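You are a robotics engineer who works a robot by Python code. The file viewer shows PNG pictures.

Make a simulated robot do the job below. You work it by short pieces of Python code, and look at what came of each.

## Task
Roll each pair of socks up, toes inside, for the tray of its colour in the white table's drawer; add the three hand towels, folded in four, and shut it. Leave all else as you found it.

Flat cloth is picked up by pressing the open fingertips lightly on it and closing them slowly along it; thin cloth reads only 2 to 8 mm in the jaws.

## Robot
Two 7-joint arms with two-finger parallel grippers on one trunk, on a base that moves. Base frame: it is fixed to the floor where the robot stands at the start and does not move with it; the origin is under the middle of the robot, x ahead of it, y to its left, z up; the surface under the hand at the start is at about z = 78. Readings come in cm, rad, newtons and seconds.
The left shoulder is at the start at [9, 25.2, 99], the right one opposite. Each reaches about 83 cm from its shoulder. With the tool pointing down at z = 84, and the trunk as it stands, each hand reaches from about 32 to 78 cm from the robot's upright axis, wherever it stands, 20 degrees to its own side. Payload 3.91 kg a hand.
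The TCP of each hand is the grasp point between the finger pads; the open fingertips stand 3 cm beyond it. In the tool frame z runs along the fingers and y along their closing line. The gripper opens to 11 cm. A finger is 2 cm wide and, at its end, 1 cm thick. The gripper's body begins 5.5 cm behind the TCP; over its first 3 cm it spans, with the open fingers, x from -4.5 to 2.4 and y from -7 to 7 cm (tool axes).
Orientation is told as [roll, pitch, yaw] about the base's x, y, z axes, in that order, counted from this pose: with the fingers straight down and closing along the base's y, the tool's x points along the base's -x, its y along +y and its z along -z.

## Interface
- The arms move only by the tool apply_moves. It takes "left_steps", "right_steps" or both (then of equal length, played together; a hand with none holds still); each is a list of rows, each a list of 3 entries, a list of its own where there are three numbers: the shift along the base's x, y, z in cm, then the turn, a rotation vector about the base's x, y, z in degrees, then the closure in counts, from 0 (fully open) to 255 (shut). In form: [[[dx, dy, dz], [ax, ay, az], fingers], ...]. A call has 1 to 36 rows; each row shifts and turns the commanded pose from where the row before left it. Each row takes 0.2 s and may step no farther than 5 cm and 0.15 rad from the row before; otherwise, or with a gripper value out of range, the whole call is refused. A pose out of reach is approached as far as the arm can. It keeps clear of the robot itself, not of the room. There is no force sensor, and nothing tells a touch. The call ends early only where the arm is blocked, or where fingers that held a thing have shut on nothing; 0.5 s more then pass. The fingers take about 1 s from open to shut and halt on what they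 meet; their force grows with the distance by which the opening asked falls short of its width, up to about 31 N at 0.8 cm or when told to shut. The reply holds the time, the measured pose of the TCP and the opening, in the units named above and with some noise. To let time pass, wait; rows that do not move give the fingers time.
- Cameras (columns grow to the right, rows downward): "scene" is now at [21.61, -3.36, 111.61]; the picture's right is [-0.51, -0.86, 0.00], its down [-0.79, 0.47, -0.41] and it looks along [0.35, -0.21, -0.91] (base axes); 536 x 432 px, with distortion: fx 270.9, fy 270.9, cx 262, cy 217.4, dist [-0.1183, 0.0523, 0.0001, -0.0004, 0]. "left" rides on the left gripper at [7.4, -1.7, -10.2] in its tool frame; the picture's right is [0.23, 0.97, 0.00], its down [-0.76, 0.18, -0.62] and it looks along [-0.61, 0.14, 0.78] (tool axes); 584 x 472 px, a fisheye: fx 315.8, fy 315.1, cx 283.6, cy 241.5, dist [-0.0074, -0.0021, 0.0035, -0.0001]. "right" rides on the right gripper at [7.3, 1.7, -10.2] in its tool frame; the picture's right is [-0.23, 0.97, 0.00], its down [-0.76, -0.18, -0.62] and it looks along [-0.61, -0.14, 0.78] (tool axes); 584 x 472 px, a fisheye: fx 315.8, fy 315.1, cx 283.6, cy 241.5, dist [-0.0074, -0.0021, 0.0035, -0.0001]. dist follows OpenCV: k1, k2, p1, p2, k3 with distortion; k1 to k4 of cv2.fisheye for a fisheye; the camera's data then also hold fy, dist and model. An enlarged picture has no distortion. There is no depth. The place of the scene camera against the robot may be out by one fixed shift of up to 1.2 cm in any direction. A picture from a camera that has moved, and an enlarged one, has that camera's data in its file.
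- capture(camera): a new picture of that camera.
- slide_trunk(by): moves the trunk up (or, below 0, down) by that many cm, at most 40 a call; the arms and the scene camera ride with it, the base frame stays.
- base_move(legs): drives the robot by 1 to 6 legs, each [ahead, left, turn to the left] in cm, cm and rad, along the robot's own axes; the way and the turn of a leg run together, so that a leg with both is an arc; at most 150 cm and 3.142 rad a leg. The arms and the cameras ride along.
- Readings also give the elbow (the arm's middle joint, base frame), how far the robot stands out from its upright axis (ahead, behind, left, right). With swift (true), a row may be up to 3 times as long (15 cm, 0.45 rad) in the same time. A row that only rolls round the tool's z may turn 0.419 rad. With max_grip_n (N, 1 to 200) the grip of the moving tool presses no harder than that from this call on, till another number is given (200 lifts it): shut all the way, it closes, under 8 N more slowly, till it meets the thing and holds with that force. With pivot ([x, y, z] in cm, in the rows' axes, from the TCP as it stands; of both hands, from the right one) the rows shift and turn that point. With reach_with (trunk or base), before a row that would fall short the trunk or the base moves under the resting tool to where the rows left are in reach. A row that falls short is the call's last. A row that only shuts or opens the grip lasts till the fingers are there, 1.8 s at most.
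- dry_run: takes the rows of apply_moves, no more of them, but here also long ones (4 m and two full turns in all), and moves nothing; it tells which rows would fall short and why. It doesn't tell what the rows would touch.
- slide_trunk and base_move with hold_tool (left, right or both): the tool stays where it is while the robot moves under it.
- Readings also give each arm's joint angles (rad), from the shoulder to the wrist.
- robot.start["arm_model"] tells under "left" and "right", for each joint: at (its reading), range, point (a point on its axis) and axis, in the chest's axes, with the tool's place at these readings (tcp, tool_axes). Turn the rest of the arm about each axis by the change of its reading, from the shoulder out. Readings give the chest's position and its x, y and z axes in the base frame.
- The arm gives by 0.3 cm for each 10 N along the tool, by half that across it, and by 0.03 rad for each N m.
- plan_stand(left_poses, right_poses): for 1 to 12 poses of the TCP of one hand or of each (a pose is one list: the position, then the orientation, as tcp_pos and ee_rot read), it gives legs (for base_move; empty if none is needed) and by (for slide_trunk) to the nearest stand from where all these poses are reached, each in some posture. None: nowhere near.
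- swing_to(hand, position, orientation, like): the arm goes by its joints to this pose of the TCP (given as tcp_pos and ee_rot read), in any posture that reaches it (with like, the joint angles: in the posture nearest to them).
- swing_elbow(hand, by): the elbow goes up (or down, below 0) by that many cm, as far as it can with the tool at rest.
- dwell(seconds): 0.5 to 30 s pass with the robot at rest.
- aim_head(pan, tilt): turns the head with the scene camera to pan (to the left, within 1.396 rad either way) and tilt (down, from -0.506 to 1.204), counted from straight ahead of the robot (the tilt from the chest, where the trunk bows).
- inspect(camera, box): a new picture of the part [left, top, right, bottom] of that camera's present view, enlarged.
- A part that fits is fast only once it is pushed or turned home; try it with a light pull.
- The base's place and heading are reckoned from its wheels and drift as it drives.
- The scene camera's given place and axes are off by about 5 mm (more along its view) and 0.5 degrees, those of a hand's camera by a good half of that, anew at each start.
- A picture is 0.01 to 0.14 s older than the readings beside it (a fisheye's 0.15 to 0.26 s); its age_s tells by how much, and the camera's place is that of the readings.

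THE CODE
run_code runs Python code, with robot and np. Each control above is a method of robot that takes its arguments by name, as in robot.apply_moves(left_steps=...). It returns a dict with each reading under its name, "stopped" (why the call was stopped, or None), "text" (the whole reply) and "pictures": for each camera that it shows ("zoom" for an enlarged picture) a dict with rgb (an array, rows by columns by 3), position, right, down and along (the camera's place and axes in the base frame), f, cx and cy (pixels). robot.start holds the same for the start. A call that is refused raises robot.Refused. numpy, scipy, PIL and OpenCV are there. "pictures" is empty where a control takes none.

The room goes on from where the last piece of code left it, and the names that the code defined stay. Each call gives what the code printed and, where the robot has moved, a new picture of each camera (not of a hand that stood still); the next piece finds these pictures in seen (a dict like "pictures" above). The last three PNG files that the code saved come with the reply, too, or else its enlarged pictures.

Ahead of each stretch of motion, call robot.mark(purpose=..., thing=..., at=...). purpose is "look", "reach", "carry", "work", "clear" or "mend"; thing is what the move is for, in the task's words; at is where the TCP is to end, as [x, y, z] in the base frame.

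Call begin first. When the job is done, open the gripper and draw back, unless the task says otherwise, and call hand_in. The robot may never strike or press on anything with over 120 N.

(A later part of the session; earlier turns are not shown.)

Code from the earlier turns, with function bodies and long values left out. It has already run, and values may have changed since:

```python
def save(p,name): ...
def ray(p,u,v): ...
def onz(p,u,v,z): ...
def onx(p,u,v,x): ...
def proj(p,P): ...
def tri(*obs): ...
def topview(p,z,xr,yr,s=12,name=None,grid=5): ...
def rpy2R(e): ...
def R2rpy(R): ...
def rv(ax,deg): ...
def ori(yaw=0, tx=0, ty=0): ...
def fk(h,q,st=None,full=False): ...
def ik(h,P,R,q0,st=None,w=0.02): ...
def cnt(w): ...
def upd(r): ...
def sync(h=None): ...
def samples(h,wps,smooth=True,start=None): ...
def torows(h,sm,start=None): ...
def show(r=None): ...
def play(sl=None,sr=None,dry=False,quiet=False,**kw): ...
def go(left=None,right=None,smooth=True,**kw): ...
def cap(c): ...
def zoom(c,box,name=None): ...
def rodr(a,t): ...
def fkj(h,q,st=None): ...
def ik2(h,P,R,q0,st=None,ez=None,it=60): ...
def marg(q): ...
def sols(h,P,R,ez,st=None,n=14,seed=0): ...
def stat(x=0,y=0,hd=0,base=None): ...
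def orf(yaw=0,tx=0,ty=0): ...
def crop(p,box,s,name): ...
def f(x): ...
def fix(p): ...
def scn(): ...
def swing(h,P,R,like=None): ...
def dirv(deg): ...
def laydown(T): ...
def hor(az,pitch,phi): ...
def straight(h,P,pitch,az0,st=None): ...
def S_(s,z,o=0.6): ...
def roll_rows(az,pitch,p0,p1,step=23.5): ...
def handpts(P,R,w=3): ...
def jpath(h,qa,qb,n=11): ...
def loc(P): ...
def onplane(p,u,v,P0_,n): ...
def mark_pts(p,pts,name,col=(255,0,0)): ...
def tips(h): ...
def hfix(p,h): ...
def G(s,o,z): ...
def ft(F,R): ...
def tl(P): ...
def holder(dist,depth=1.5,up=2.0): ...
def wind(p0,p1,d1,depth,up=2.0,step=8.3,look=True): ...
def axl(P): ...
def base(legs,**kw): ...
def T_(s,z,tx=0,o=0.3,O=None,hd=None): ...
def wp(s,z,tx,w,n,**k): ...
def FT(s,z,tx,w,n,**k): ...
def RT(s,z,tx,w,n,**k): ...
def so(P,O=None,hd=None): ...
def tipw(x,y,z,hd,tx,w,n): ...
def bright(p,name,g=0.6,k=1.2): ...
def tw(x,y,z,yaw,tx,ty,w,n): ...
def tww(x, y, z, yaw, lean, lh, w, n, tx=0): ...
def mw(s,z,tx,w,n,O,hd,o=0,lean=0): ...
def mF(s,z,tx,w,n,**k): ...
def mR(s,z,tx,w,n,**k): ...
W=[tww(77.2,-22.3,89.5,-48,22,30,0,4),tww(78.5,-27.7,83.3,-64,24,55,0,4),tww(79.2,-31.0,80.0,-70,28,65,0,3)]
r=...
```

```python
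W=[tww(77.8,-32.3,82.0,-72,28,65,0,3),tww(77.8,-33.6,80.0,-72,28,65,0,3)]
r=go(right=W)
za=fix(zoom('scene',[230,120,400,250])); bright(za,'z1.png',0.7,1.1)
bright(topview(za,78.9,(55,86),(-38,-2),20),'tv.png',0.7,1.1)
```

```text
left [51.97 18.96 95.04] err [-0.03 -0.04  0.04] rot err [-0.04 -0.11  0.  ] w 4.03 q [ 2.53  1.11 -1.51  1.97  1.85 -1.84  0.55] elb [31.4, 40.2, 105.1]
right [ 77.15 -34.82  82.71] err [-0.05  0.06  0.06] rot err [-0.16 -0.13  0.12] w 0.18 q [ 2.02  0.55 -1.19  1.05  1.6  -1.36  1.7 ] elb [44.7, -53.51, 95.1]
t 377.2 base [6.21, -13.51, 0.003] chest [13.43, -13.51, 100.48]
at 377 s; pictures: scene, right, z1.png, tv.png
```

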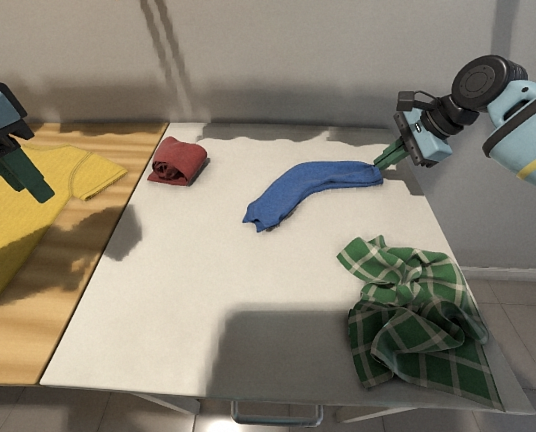

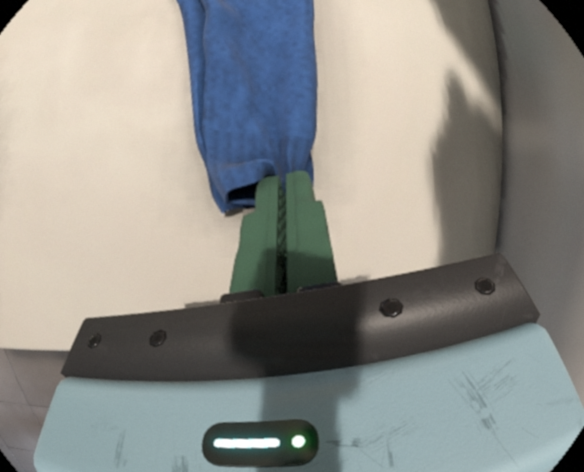

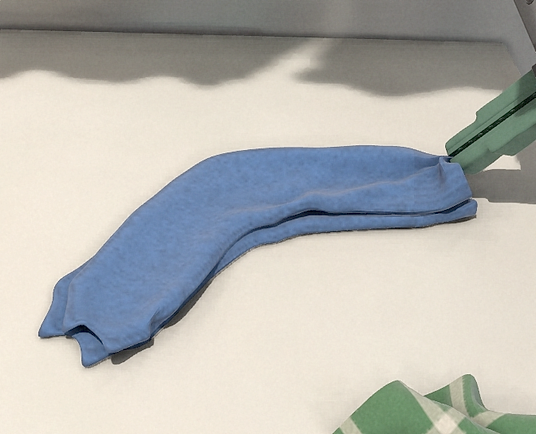

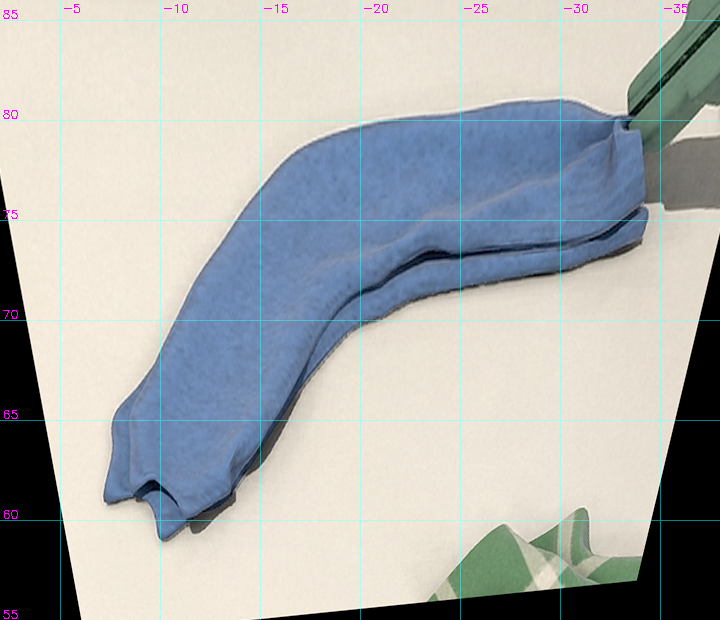

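```python
W=[tww(77.8,-33.8,79.7,-72,28,65,2.2,2),tww(77.0,-35.5,83.5,-66,24,60,3.0,2),tww(66,-27,88,-5,12,20,3.4,8),tww(50.5,-10.3,86,58,0,0,3.6,8,-6)]
r=go(right=W,dry=True)
if 'every row' in r['text']:
    robot.mark(purpose='reach',thing='blue socks',at=[61.2,-10,81.2])
    r=go(right=W)
    r=base([[11,0,0]])
    pr=cap('right'); zb=zoom('right',[170,40,410,280]); bright(zb,'z2.png',0.7,1.1)
    bright(topview(pr,78.6,(54,84),(-38,-2),22),'tv.png',0.7,1.1)
    show()
```

```text
right rows 20 max step 3.39 max deg 8.07
every row is in reach
left [51.98 18.96 95.03] err [-0.02 -0.04  0.03] rot err [ 0.07 -0.15  0.  ] w 4.03 q [ 2.53  1.11 -1.51  1.97  1.85 -1.84  0.55] elb [31.4, 40.2, 105.1]
right [ 50.29 -10.08  89.11] err [0.06 0.05 0.13] rot err [0.21 0.12 0.04] w 3.58 q [ 2.36  0.12 -1.47  1.75  1.66 -1.72  0.62] elb [47.98, -39.79, 104.79]
t 381.9 base [6.21, -13.51, 0.003] chest [13.44, -13.51, 100.43]
base None [17.08, -13.51, 0.009] [51.0, 32.0, 61.0, 32.0]
left [62.5  19.11 95.07] err [0. 0. 0.] rot err [0. 0. 0.] w 4.03 q [ 2.53  1.11 -1.51  1.97  1.85 -1.84  0.55] elb [41.91, 40.31, 105.09]
right [60.85 -9.93 89.11] err [0. 0. 0.] rot err [0. 0. 0.] w 3.58 q [ 2.36  0.12 -1.47  1.76  1.66 -1.72  0.63] elb [58.79, -39.69, 104.81]
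t 383.6 base [17.08, -13.51, 0.009] chest [24.05, -13.49, 100.41]
at 384 s; pictures: scene, right, left, z2.png, tv.png
```

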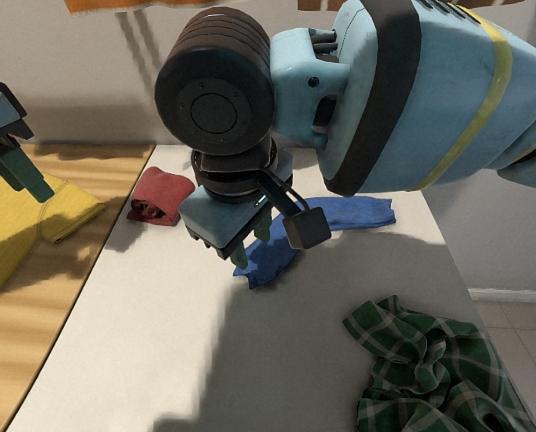

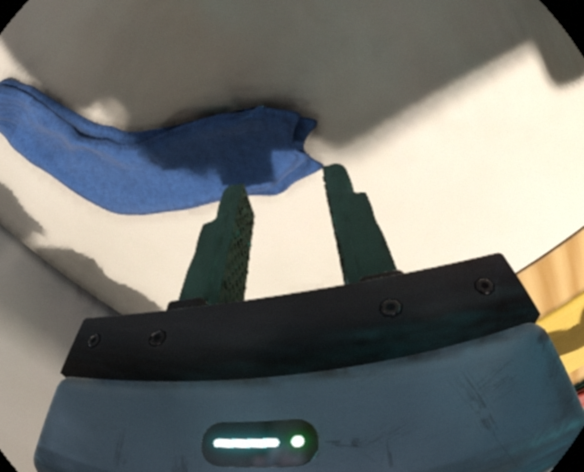

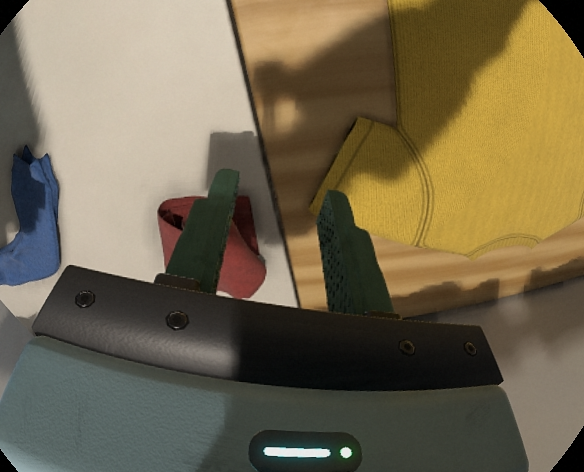

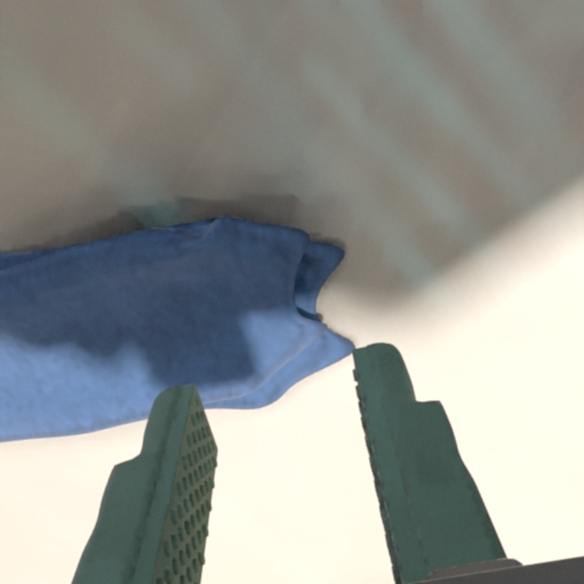

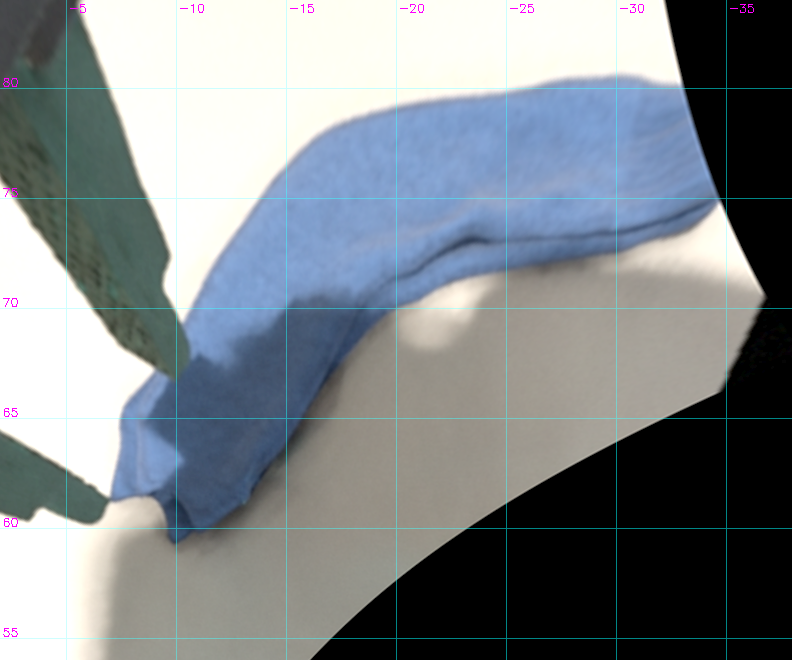

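```python
kb=dict(O=(61.3,-9.5),hd=-32)
W=[mF(2.8,81.5,5,3.3,3,**kb),mF(2.8,78.25,5,3.3,4,**kb)]
r=go(right=W)
zb=zoom('right',[200,80,380,260]); bright(zb,'z1.png',0.7,1.1)
W=[mF(2.8,78.22,6,1.9,3,**kb),mF(2.8,78.2,7,0.9,2,**kb)]
P,R,_,_=mF(2.8,78.2,7,0.6,2,**kb); W.append((P,R,0,2))
r=go(right=W)
zb=zoom('right',[200,80,380,260]); bright(zb,'z2.png',0.7,1.1)
```

```text
left [62.57 19.12 95.04] err [ 0.07  0.01 -0.03] rot err [0. 0. 0.] w 4.03 q [ 2.53  1.11 -1.51  1.97  1.85 -1.84  0.55] elb [41.91, 40.31, 105.09]
right [62.1  -9.98 81.07] err [ 0.04 -0.01 -0.02] rot err [-0.1   0.28  0.1 ] w 3.28 q [ 2.22  0.13 -1.57  1.75  1.52 -1.62  0.6 ] elb [59.31, -39.91, 99.91]
t 385.2 base [17.12, -13.51, 0.009] chest [24.14, -13.5, 100.43]
left [62.56 19.12 95.04] err [ 0.06  0.01 -0.03] rot err [0. 0. 0.] w 4.03 q [ 2.54  1.11 -1.51  1.97  1.85 -1.84  0.55] elb [41.9, 40.3, 104.99]
right [ 63.16 -10.57  81.21] err [0.05 0.06 0.07] rot err [-0.15 -0.03  0.21] w 0.41 q [ 2.25  0.14 -1.59  1.74  1.51 -1.62  0.59] elb [59.2, -40.1, 100.6]
t 387.2 base [17.12, -13.51, 0.009] chest [24.13, -13.49, 100.34]
at 387 s; pictures: scene, right, z1.png, z2.png
```

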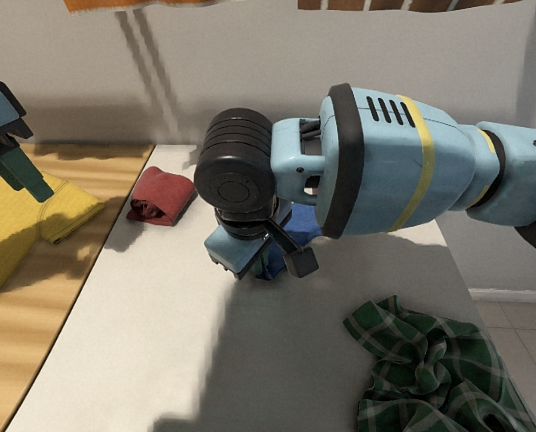

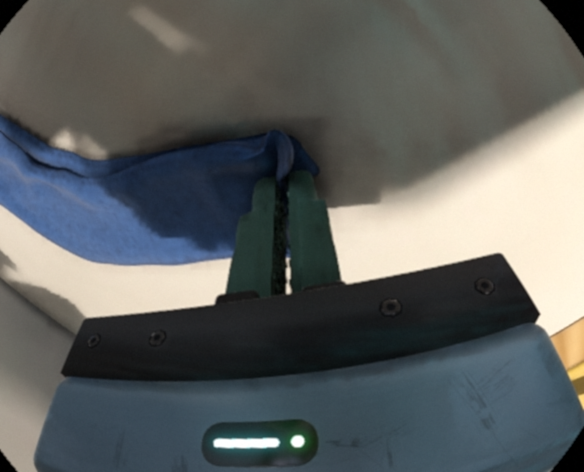

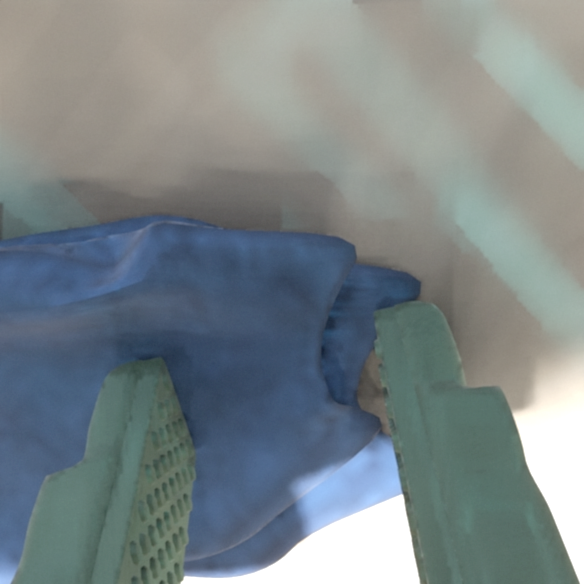

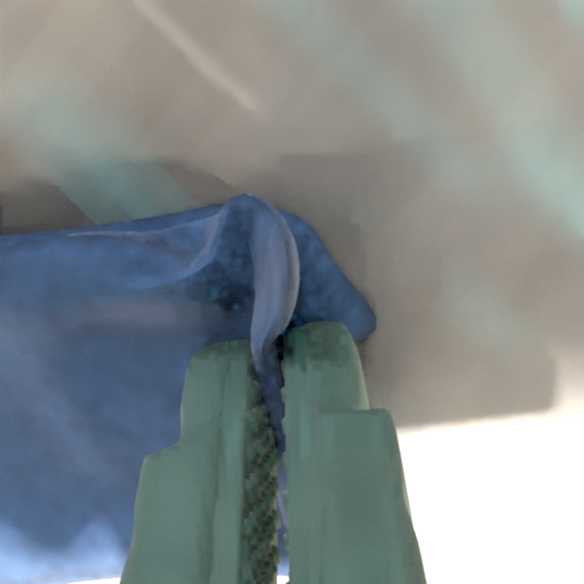

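```python
W=[mw(2.7,80.3,0,0,2,**kb),mw(4.2,82.0,-14,0,2,**kb),mw(6.2,82.2,-28,0,2,**kb)]
robot.mark(purpose='work',thing='blue socks',at=[float(x) for x in mw(8.5,79.7,-42,0,2,**kb)[0]])
r=go(right=W)
zb=zoom('right',[200,80,380,260]); bright(zb,'z2.png',0.7,1.1)
za=fix(zoom('scene',[230,190,340,290])); bright(za,'z1.png',0.6,1.2)
```

```text
left [62.57 19.13 95.04] err [ 0.07  0.02 -0.03] rot err [0. 0. 0.] w 4.03 q [ 2.54  1.11 -1.51  1.97  1.85 -1.84  0.55] elb [41.9, 40.3, 104.99]
right [ 67.87 -13.51  84.87] err [0.12 0.02 0.02] rot err [0.   0.22 0.1 ] w 0.4 q [ 2.1   0.24 -1.34  1.35  1.93 -1.7   0.15] elb [58.79, -43.71, 96.6]
t 389.0 base [17.12, -13.51, 0.009] chest [24.13, -13.49, 100.34]
at 389 s; pictures: scene, right, z2.png, z1.png
```

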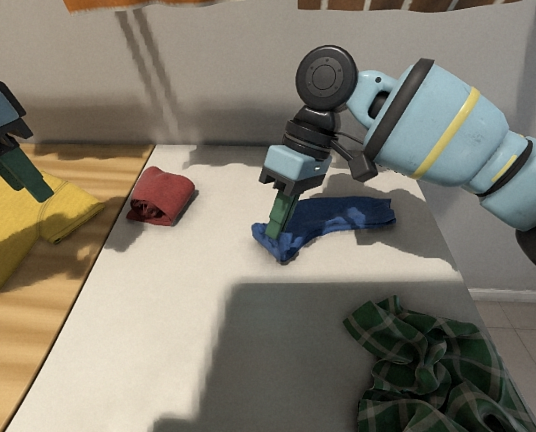

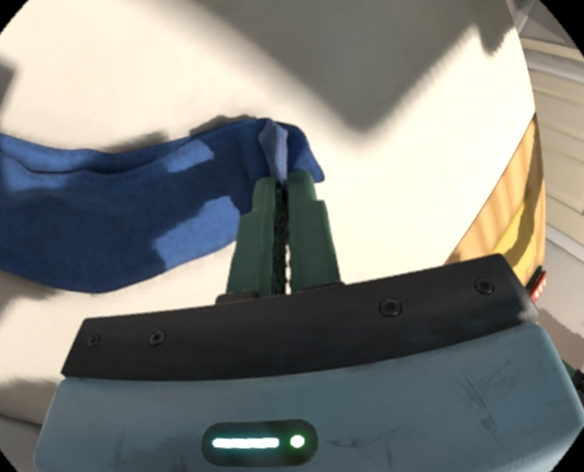

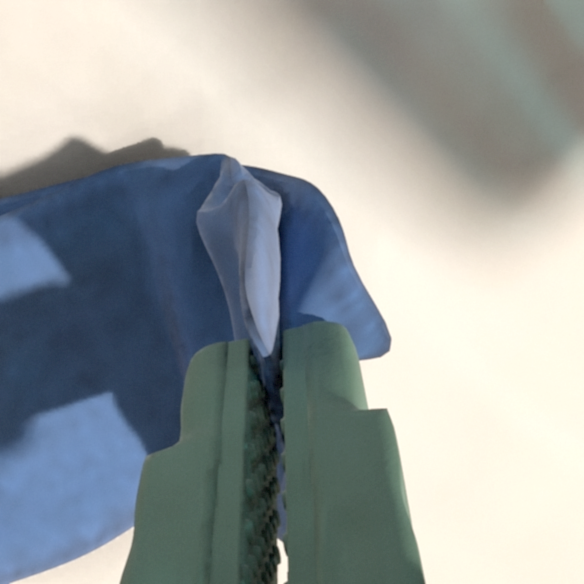

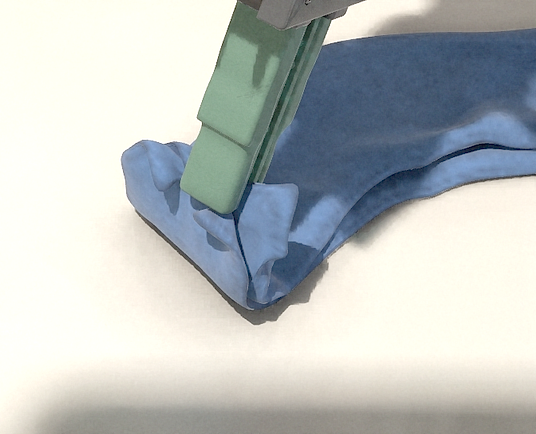

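```python
W=[mw(8.2,81.2,-37,0,2,**kb),mw(9.2,79.7,-42,0,2,**kb),mR(9.0,79.8,-28,1.4,2,**kb),mR(9.0,79.5,-12,2.8,2,**kb),mR(10.8,79.3,-4,3.4,2,**kb),mR(10.8,81.5,2,3.6,2,**kb),mR(7.0,84,8,4.0,3,**kb)]
r=go(right=W)
pr=cap('right')
zb=zoom('right',[170,40,390,260]); bright(zb,'z2.png',0.7,1.1)
za=fix(zoom('scene',[230,190,340,290])); bright(za,'z1.png',0.6,1.2)
```

```text
left [62.56 19.13 95.  ] err [ 0.06  0.02 -0.07] rot err [0. 0. 0.] w 4.03 q [ 2.53  1.11 -1.51  1.97  1.85 -1.84  0.55] elb [41.9, 40.29, 105.12]
right [ 68.58 -14.06  87.19] err [ 0.02 -0.02 -0.06] rot err [-0.16  0.07 -0.07] w 3.91 q [ 2.33  0.21 -1.52  1.61  1.57 -1.7   0.39] elb [58.78, -42.41, 103.59]
t 392.4 base [17.11, -13.51, 0.009] chest [24.11, -13.49, 100.37]
at 392 s; pictures: scene, right, z2.png, z1.png
```

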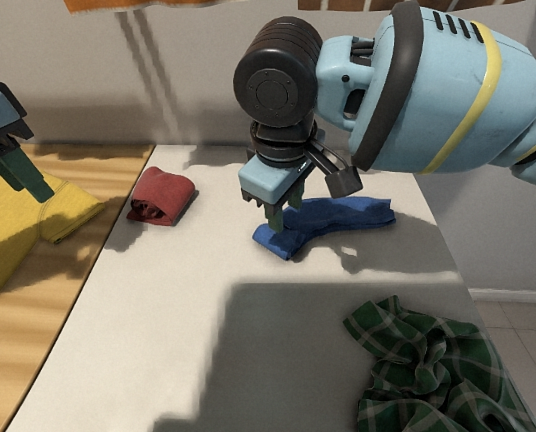

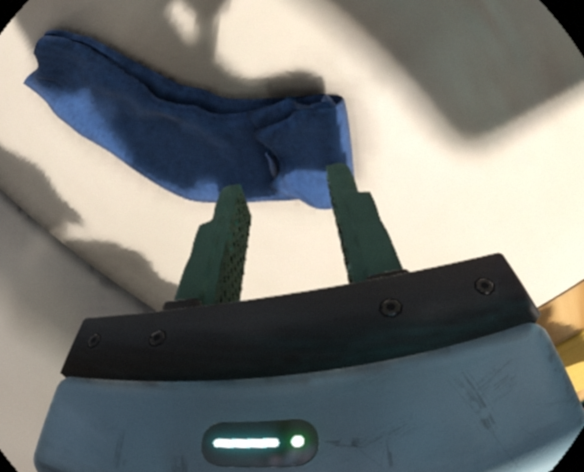

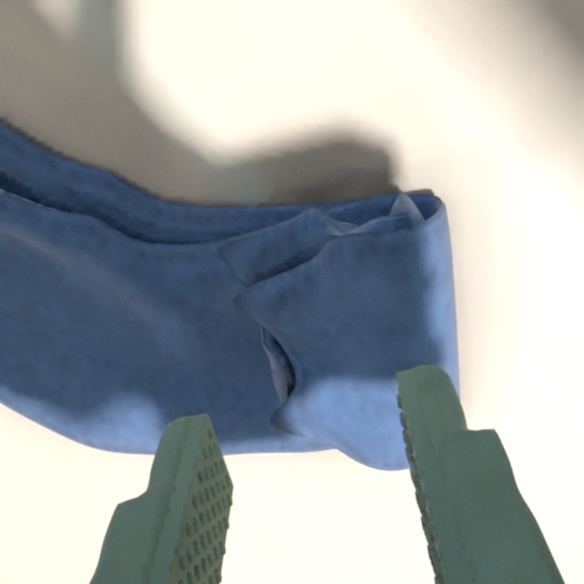

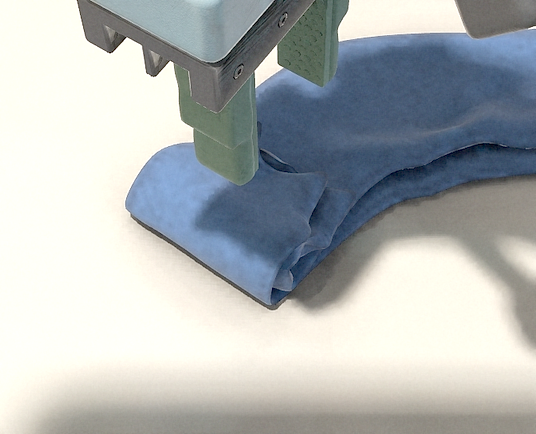

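```python
def sob(P,O=(61.3,-9.5),hd=-32):
    d=np.array(P)-np.array([O[0],O[1],0]); return np.round([d@dirv(hd),d@dirv(hd+90),P[2]],1)
for nm,(u,v),z in [('nose near',(447,207),79.0),('nose mid',(458,350),79.0),('nose far',(400,468),79.3),('notch',(295,370),79.5),('pt1',(236,298),79.5),('pt2',(272,425),79.5),('pt in',(220,248),79.2),('inner nose',(422,215),79.0),('inner bend',(170,200),78.3),('heel',(110,450),78.6)]:
    P=onz(zb,u,v,z); print(nm,P.round(1),sob(P))
bright(topview(pr,78.8,(60,84),(-38,-4),22),'tv.png',0.7,1.1)
```

```text
nose near [ 64.6 -14.6  79. ] [ 5.5 -2.6 79. ]
nose mid [ 66.6 -11.5  79. ] [ 5.6  1.1 79. ]
nose far [70.2 -9.7 79.3] [ 7.6  4.5 79.3]
notch [ 70.2 -14.3  79.5] [10.1  0.7 79.5]
pt1 [ 69.9 -16.8  79.5] [11.1 -1.6 79.5]
pt2 [ 72.  -13.5  79.5] [11.2  2.3 79.5]
pt in [ 69.4 -17.9  79.2] [11.3 -2.8 79.2]
inner nose [ 65.1 -14.9  79. ] [ 6.1 -2.6 79. ]
inner bend [ 69.8 -19.5  78.3] [12.5 -4.  78.3]
heel [ 77.4 -16.2  78.6] [17.2  2.9 78.6]
at 392 s; pictures: tv.png
```

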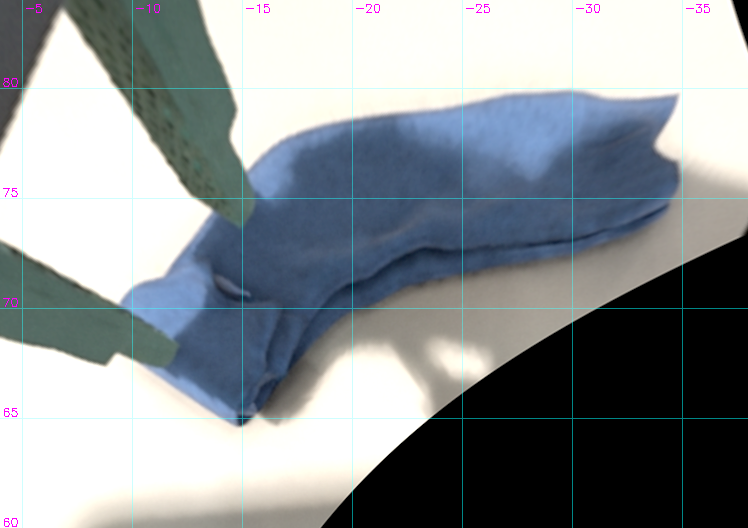

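```python
kb=dict(O=(61.3,-9.5),hd=-32,o=0.6)
W=[mF(8.7,81.3,7,4.1,2,**kb),mF(8.7,78.5,7,4.1,3,**kb),mF(8.7,78.45,9,2.4,3,**kb),mF(8.7,78.4,12,1.1,2,**kb)]
P,R,_,_=mF(8.7,78.4,12,0.9,2,**kb); W.append((P,R,0,2))
robot.mark(purpose='reach',thing='blue socks',at=[float(x) for x in P])
r=go(right=W)
zb=zoom('right',[190,70,390,270]); bright(zb,'z2.png',0.7,1.1)
```

```text
left [62.55 19.13 95.05] err [ 0.05  0.02 -0.02] rot err [0. 0. 0.] w 4.03 q [ 2.53  1.11 -1.51  1.97  1.85 -1.84  0.55] elb [41.9, 40.29, 105.12]
right [ 68.15 -13.03  81.34] err [0.06 0.01 0.1 ] rot err [0.07 0.12 0.04] w 0.74 q [ 2.25  0.17 -1.6   1.65  1.43 -1.64  0.47] elb [59.2, -41.3, 100.7]
t 400.1 base [17.12, -13.51, 0.009] chest [24.11, -13.49, 100.37]
at 400 s; pictures: scene, right, z2.png
```

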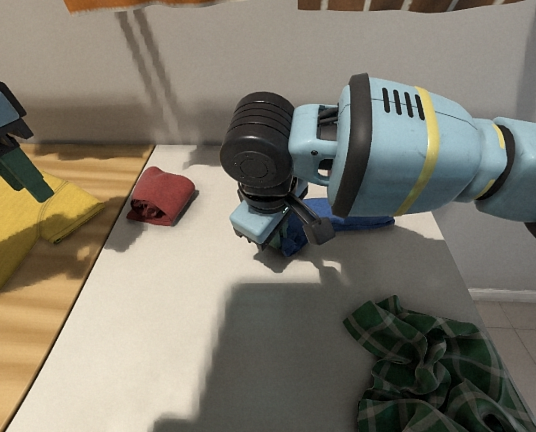

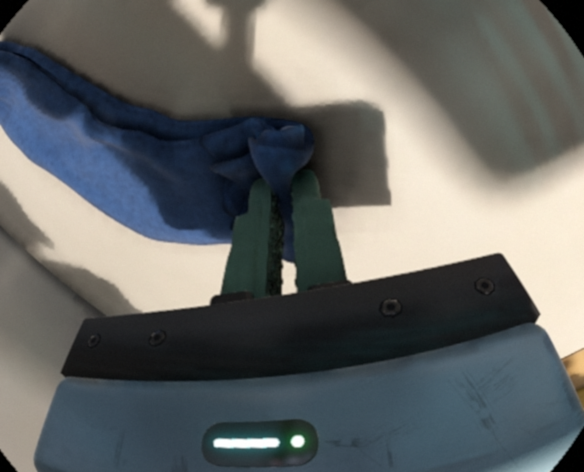

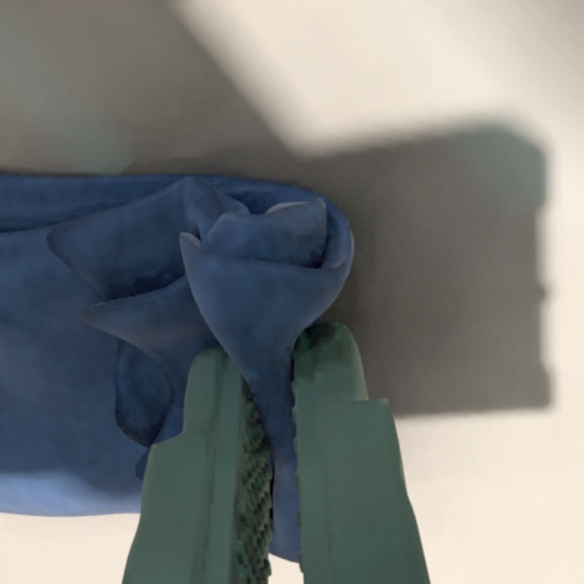

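```python
def mt(x,y,z,hd,tx,w,n,lean=0): return mw(0,z,tx,w,n,O=(x,y),hd=hd,lean=lean)
W=[mt(68.8,-13.45,80.6,-32,2,0,2),mt(69.9,-14.2,82.3,-36,-12,0,2),mt(71.7,-15.8,82.2,-43,-28,0,3),mt(72.8,-17.0,80.1,-48,-43,0,3)]
r=go(right=W,dry=True)
if 'every row' in r['text']:
    robot.mark(purpose='work',thing='blue socks',at=[float(x) for x in W[-1][0]])
    r=go(right=W)
    zb=zoom('right',[190,70,390,270]); bright(zb,'z2.png',0.7,1.1)
    za=fix(zoom('scene',[250,180,350,270])); bright(za,'z1.png',0.6,1.2)
```

```text
right rows 10 max step 1.39 max deg 7.28
every row is in reach
left [62.57 19.13 95.04] err [ 0.07  0.02 -0.03] rot err [0. 0. 0.] w 4.03 q [ 2.53  1.11 -1.51  1.97  1.85 -1.84  0.55] elb [41.9, 40.29, 105.12]
right [ 74.26 -18.47  82.28] err [ 0.09  0.05 -0.01] rot err [0.02 0.02 0.17] w 0.7 q [ 1.99  0.31 -1.25  1.07  2.03 -1.67  0.07] elb [57.88, -46.01, 93.41]
t 402.6 base [17.12, -13.51, 0.009] chest [24.12, -13.49, 100.43]
at 403 s; pictures: scene, right, z2.png, z1.png
```

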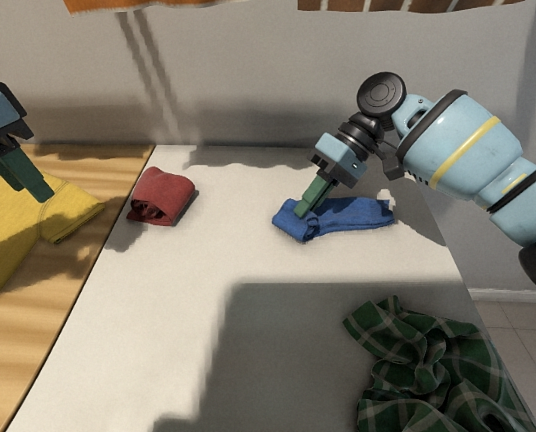

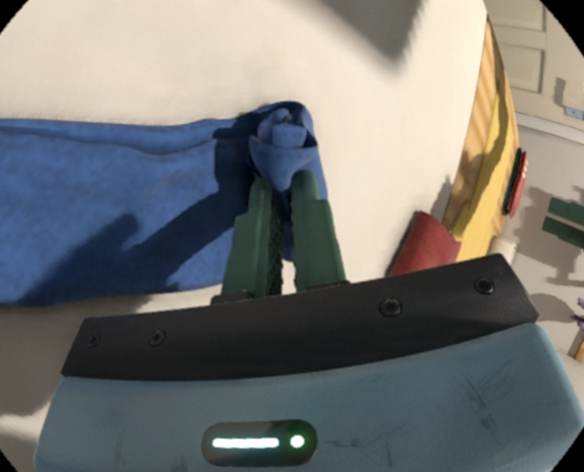

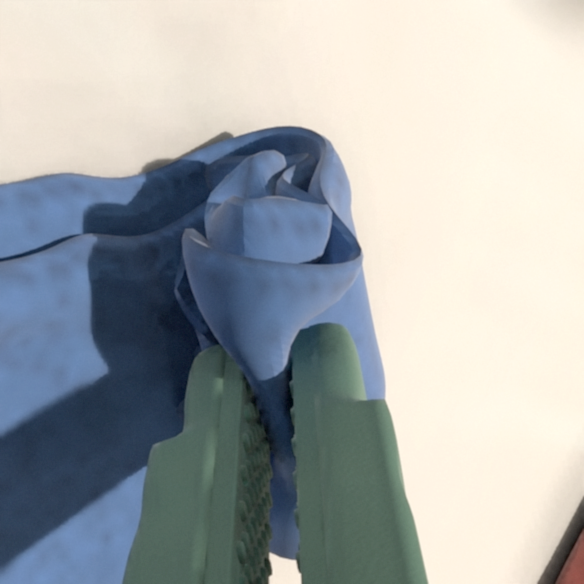

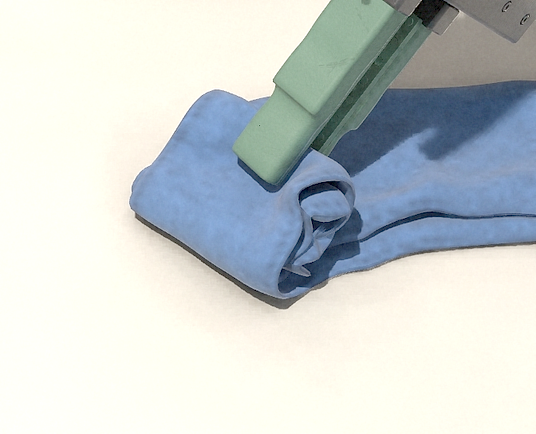

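```python
k=dict(O=(72.8,-17.0),hd=-48)
W=[mR(0.0,80.4,-29,2.0,2,**k),mR(0.7,80.3,-14,3.4,2,**k),mR(1.7,80.0,-5,4.2,2,**k),mR(1.6,82.3,2,4.4,2,**k),mR(-2.8,84.3,8,4.6,3,**k)]
robot.mark(purpose='reach',thing='blue socks',at=[float(x) for x in W[-1][0]])
r=go(right=W)
pr=cap('right')
zb=zoom('right',[170,40,390,260]); bright(zb,'z2.png',0.7,1.1)
za=fix(zoom('scene',[250,180,350,270])); bright(za,'z1.png',0.6,1.2)
bright(topview(pr,79.2,(62,84),(-38,-8),24),'tv.png',0.7,1.1)
```

```text
left [62.58 19.12 95.04] err [ 0.08  0.01 -0.03] rot err [0. 0. 0.] w 4.03 q [ 2.53  1.11 -1.51  1.97  1.85 -1.84  0.55] elb [41.9, 40.29, 105.12]
right [ 72.27 -16.28  87.62] err [0.1  0.02 0.03] rot err [-0.09  0.07 -0.12] w 4.63 q [ 2.33  0.21 -1.53  1.48  1.57 -1.72  0.53] elb [58.81, -42.69, 103.61]
t 405.3 base [17.11, -13.51, 0.009] chest [24.14, -13.5, 100.37]
at 405 s; pictures: scene, right, z2.png, z1.png, tv.png
```

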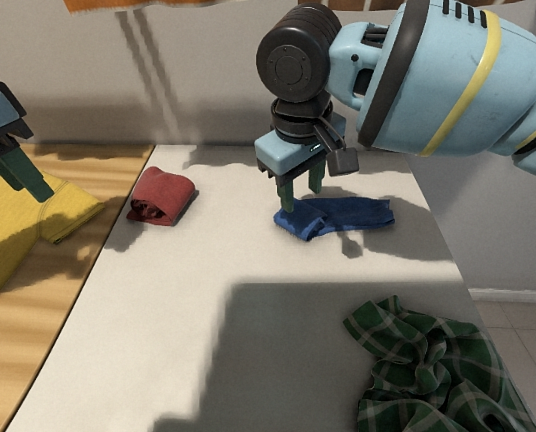

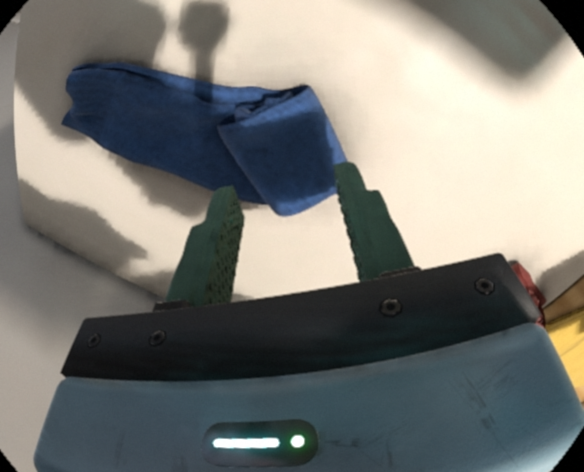

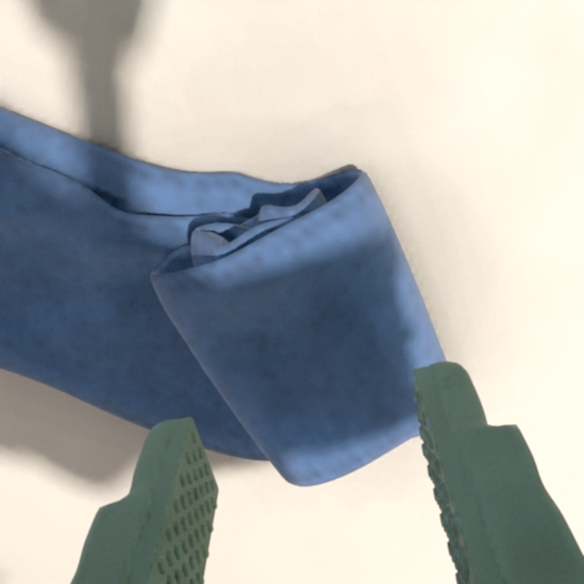

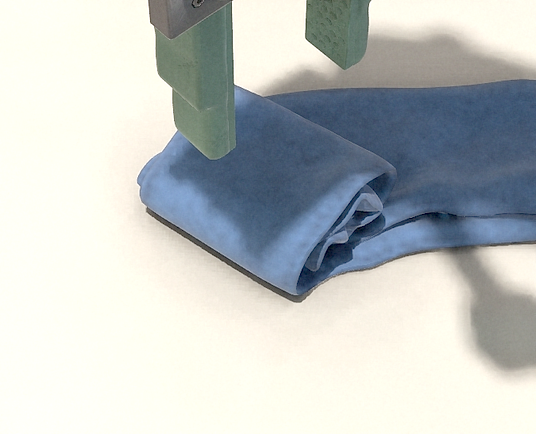

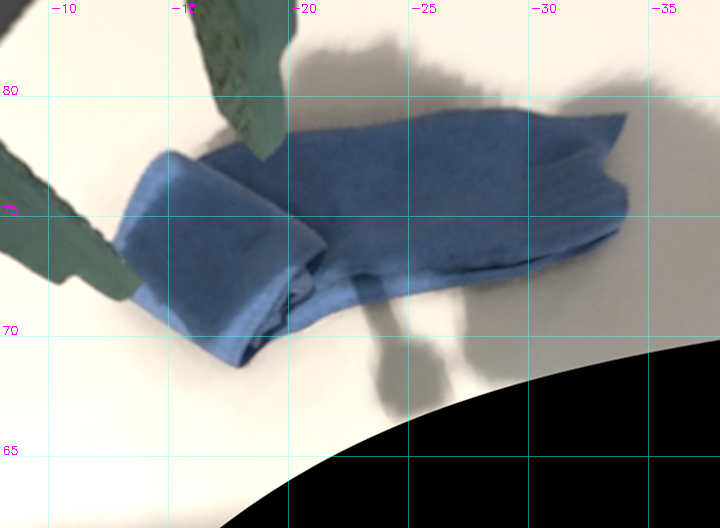

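```python
k=dict(O=(70.9,-15.25),hd=-35)
W=[mF(3.3,81.8,8,4.4,2,**k),mF(3.3,78.7,8,4.4,3,**k),mF(3.3,78.65,11,2.6,3,**k),mF(3.3,78.6,14,1.3,2,**k)]
P,R,_,_=mF(3.3,78.6,14,1.1,2,**k); W.append((P,R,0,2))
r=go(right=W)
zb=zoom('right',[190,70,390,270]); bright(zb,'z2.png',0.7,1.1)
print(P+3*R[:,2])
```

```text
left [62.52 19.13 95.06] err [ 0.02  0.02 -0.01] rot err [ 0.11 -0.04  0.  ] w 4.03 q [ 2.53  1.11 -1.51  1.97  1.85 -1.84  0.55] elb [41.9, 40.29, 105.12]
right [ 72.61 -16.26  81.64] err [0.04 0.16 0.26] rot err [ 0.15 -0.08 -0.11] w 0.86 q [ 2.27  0.22 -1.63  1.56  1.41 -1.62  0.38] elb [59.0, -42.91, 101.1]
t 413.1 base [17.12, -13.51, 0.009] chest [24.09, -13.49, 100.36]
[ 73.17 -16.84  78.47]
at 413 s; pictures: scene, right, z2.png
```

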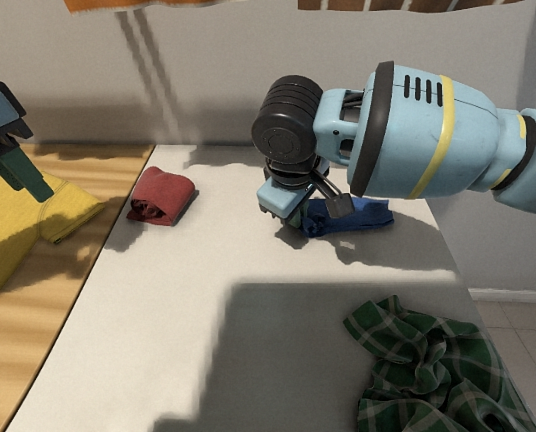

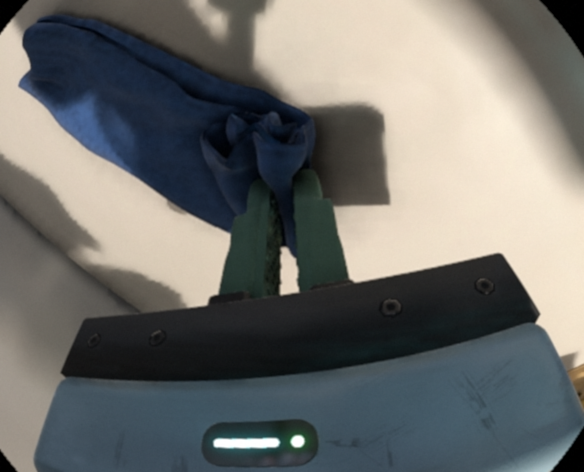

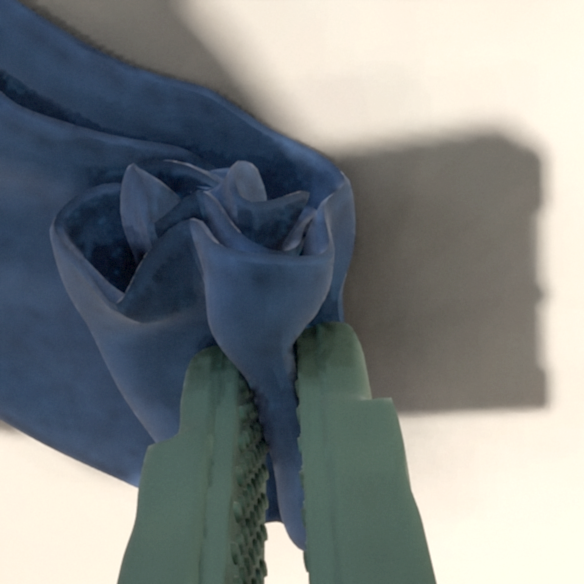

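```python
W=[mt(73.3,-17.0,81.0,-38,3,0,2,3),mt(74.0,-18.6,83.0,-50,-10,0,3,8),mt(75.3,-21.3,83.0,-72,-27,0,4,8),mt(76.2,-23.6,80.6,-90,-43,0,4,3)]
r=go(right=W,dry=True)
if 'every row' in r['text']:
    robot.mark(purpose='work',thing='blue socks',at=[float(x) for x in W[-1][0]])
    r=go(right=W)
    zb=zoom('right',[190,60,400,270]); bright(zb,'z2.png',0.7,1.1)
    za=fix(zoom('scene',[290,170,400,270])); bright(za,'z1.png',0.6,1.2)
```

```text
right rows 13 max step 1.52 max deg 6.45
every row is in reach
left [62.56 19.13 95.05] err [ 0.06  0.02 -0.02] rot err [0. 0. 0.] w 4.03 q [ 2.53  1.11 -1.51  1.97  1.85 -1.84  0.55] elb [41.9, 40.29, 105.12]
right [ 76.18 -25.66  82.78] err [ 0.09 -0.01 -0.01] rot err [ 0.09  0.19 -0.11] w 0.77 q [ 1.93  0.72 -1.25  1.56  1.88 -1.15  0.7 ] elb [52.08, -58.42, 93.01]
t 416.2 base [17.12, -13.51, 0.009] chest [24.11, -13.49, 100.44]
at 416 s; pictures: scene, right, z2.png, z1.png
```

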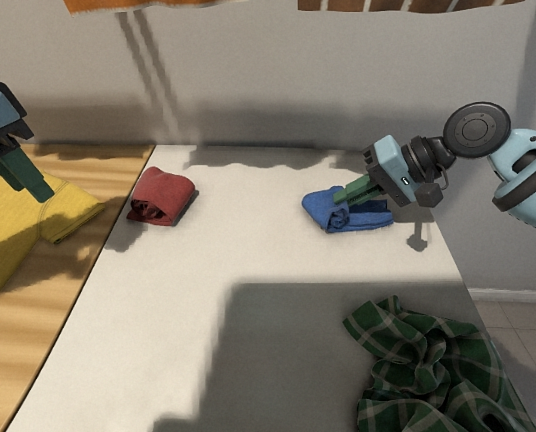

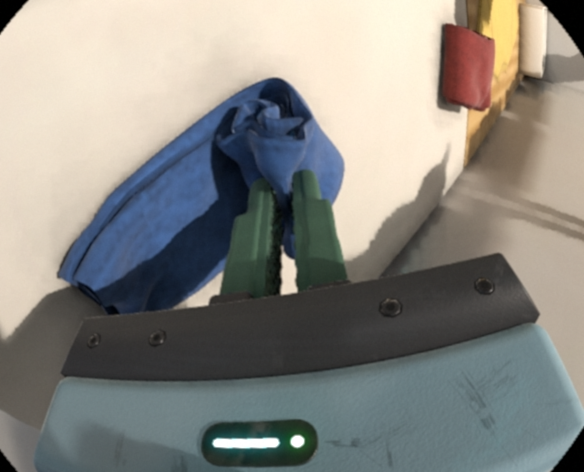

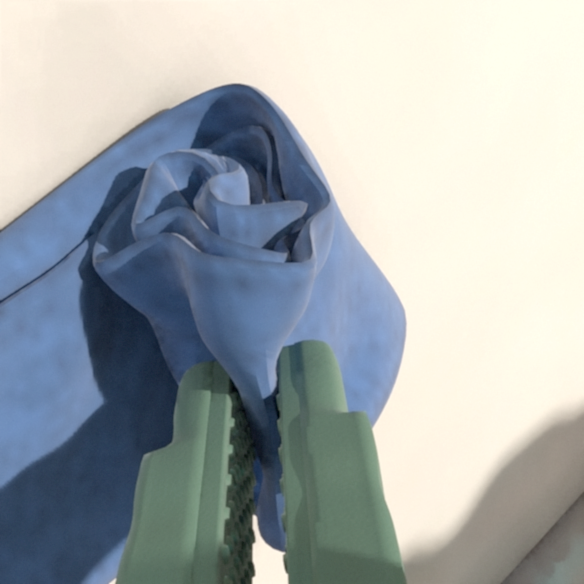

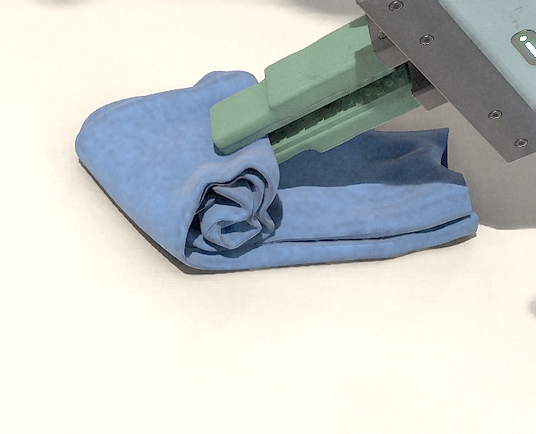

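```python
k=dict(O=(76.2,-23.6),hd=-88)
W=[mR(0.3,81.0,-29,2.4,2,lean=3,**k),mR(1.3,81.0,-14,4.0,2,lean=4,**k),mR(2.5,80.7,-5,5.0,2,lean=5,**k),mR(2.4,83.2,2,5.2,2,lean=9,**k),mt(75.5,-21.5,85,-80,8,5.4,3,10)]
robot.mark(purpose='reach',thing='blue socks',at=[float(x) for x in W[-1][0]])
r=go(right=W)
pr=cap('right')
zb=zoom('right',[170,30,400,260]); bright(zb,'z2.png',0.7,1.1)
za=fix(zoom('scene',[290,170,400,270])); bright(za,'z1.png',0.6,1.2)
bright(topview(pr,79.6,(64,86),(-38,-12),26),'tv.png',0.7,1.1)
```

```text
left [62.58 19.13 95.02] err [ 0.08  0.02 -0.05] rot err [ 0.11 -0.04  0.  ] w 4.03 q [ 2.53  1.11 -1.51  1.97  1.85 -1.84  0.55] elb [41.9, 40.29, 105.12]
right [ 75.   -21.18  87.95] err [ 0.08 -0.    0.02] rot err [-0.11  0.19  0.07] w 5.27 q [ 2.35  0.34 -1.55  1.54  1.49 -1.67  1.03] elb [57.9, -46.8, 104.0]
t 419.1 base [17.11, -13.5, 0.009] chest [24.12, -13.49, 100.45]
at 419 s; pictures: scene, right, z2.png, z1.png, tv.png
```

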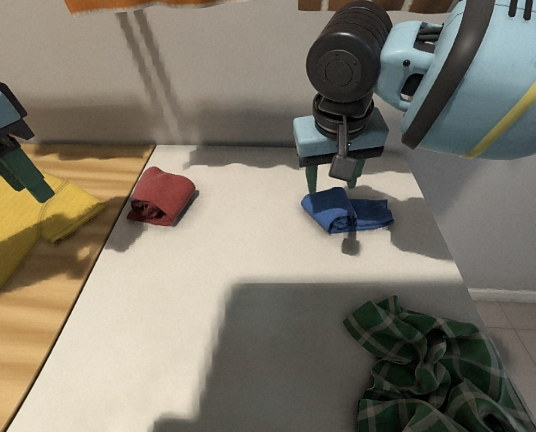

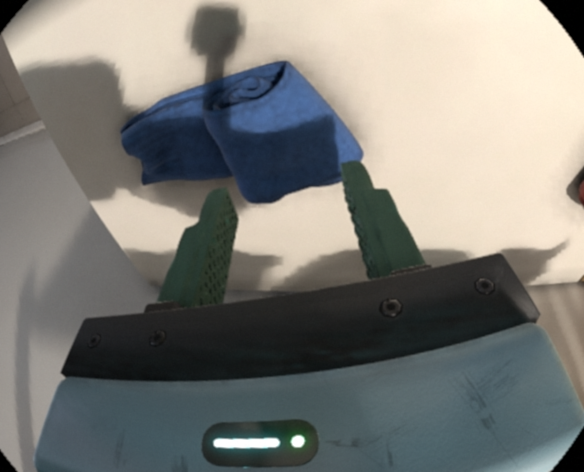

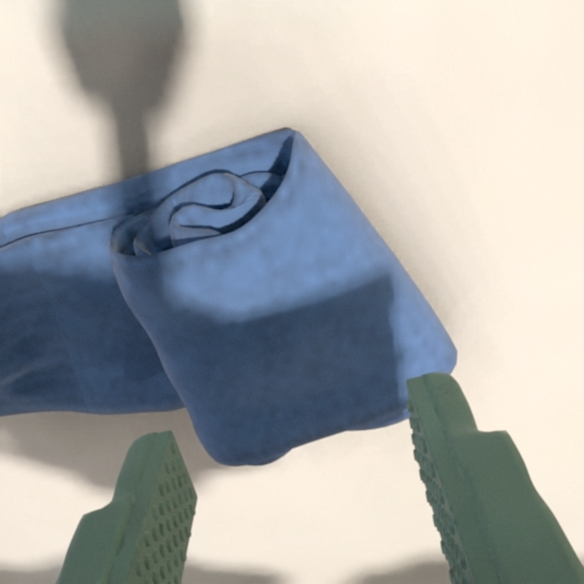

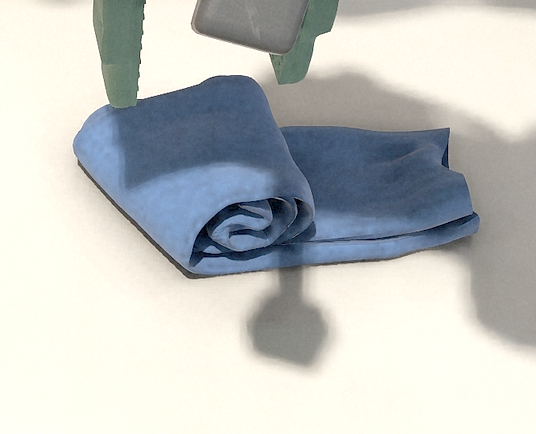

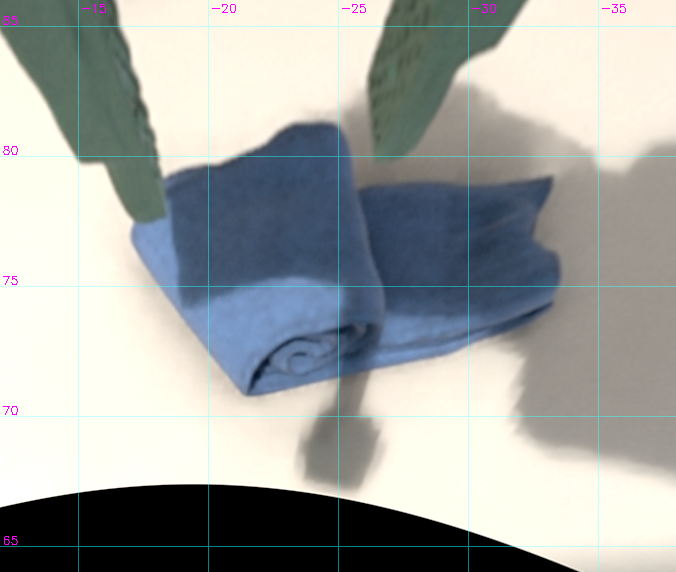

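```python
k=dict(O=(75.6,-22.4),hd=-78,lean=4)
W=[mF(0,82.3,8,5.4,2,**k),mF(0,78.95,8,5.4,3,**k),mF(0,78.85,11,3.2,3,**k),mF(0,78.8,14,1.4,3,**k)]
P,R,_,_=mF(0,78.8,14,1.1,2,**k); W.append((P,R,0,2))
r=go(right=W)
zb=zoom('right',[190,60,400,270]); bright(zb,'z2.png',0.7,1.1)
za=fix(zoom('scene',[290,170,400,270])); bright(za,'z1.png',0.6,1.2)
print(P+3*R[:,2])
```

```text
left [62.54 19.14 95.05] err [ 0.04  0.03 -0.02] rot err [0. 0. 0.] w 4.03 q [ 2.53  1.11 -1.51  1.97  1.85 -1.84  0.55] elb [41.9, 40.29, 105.12]
right [ 75.22 -21.17  81.75] err [0.08 0.04 0.18] rot err [-0.11  0.08 -0.2 ] w 0.79 q [ 2.26  0.26 -1.63  1.44  1.44 -1.71  0.98] elb [58.79, -44.19, 100.99]
t 426.6 base [17.12, -13.51, 0.009] chest [24.09, -13.48, 100.46]
[ 75.49 -21.88  78.67]
at 427 s; pictures: scene, right, z2.png, z1.png
```

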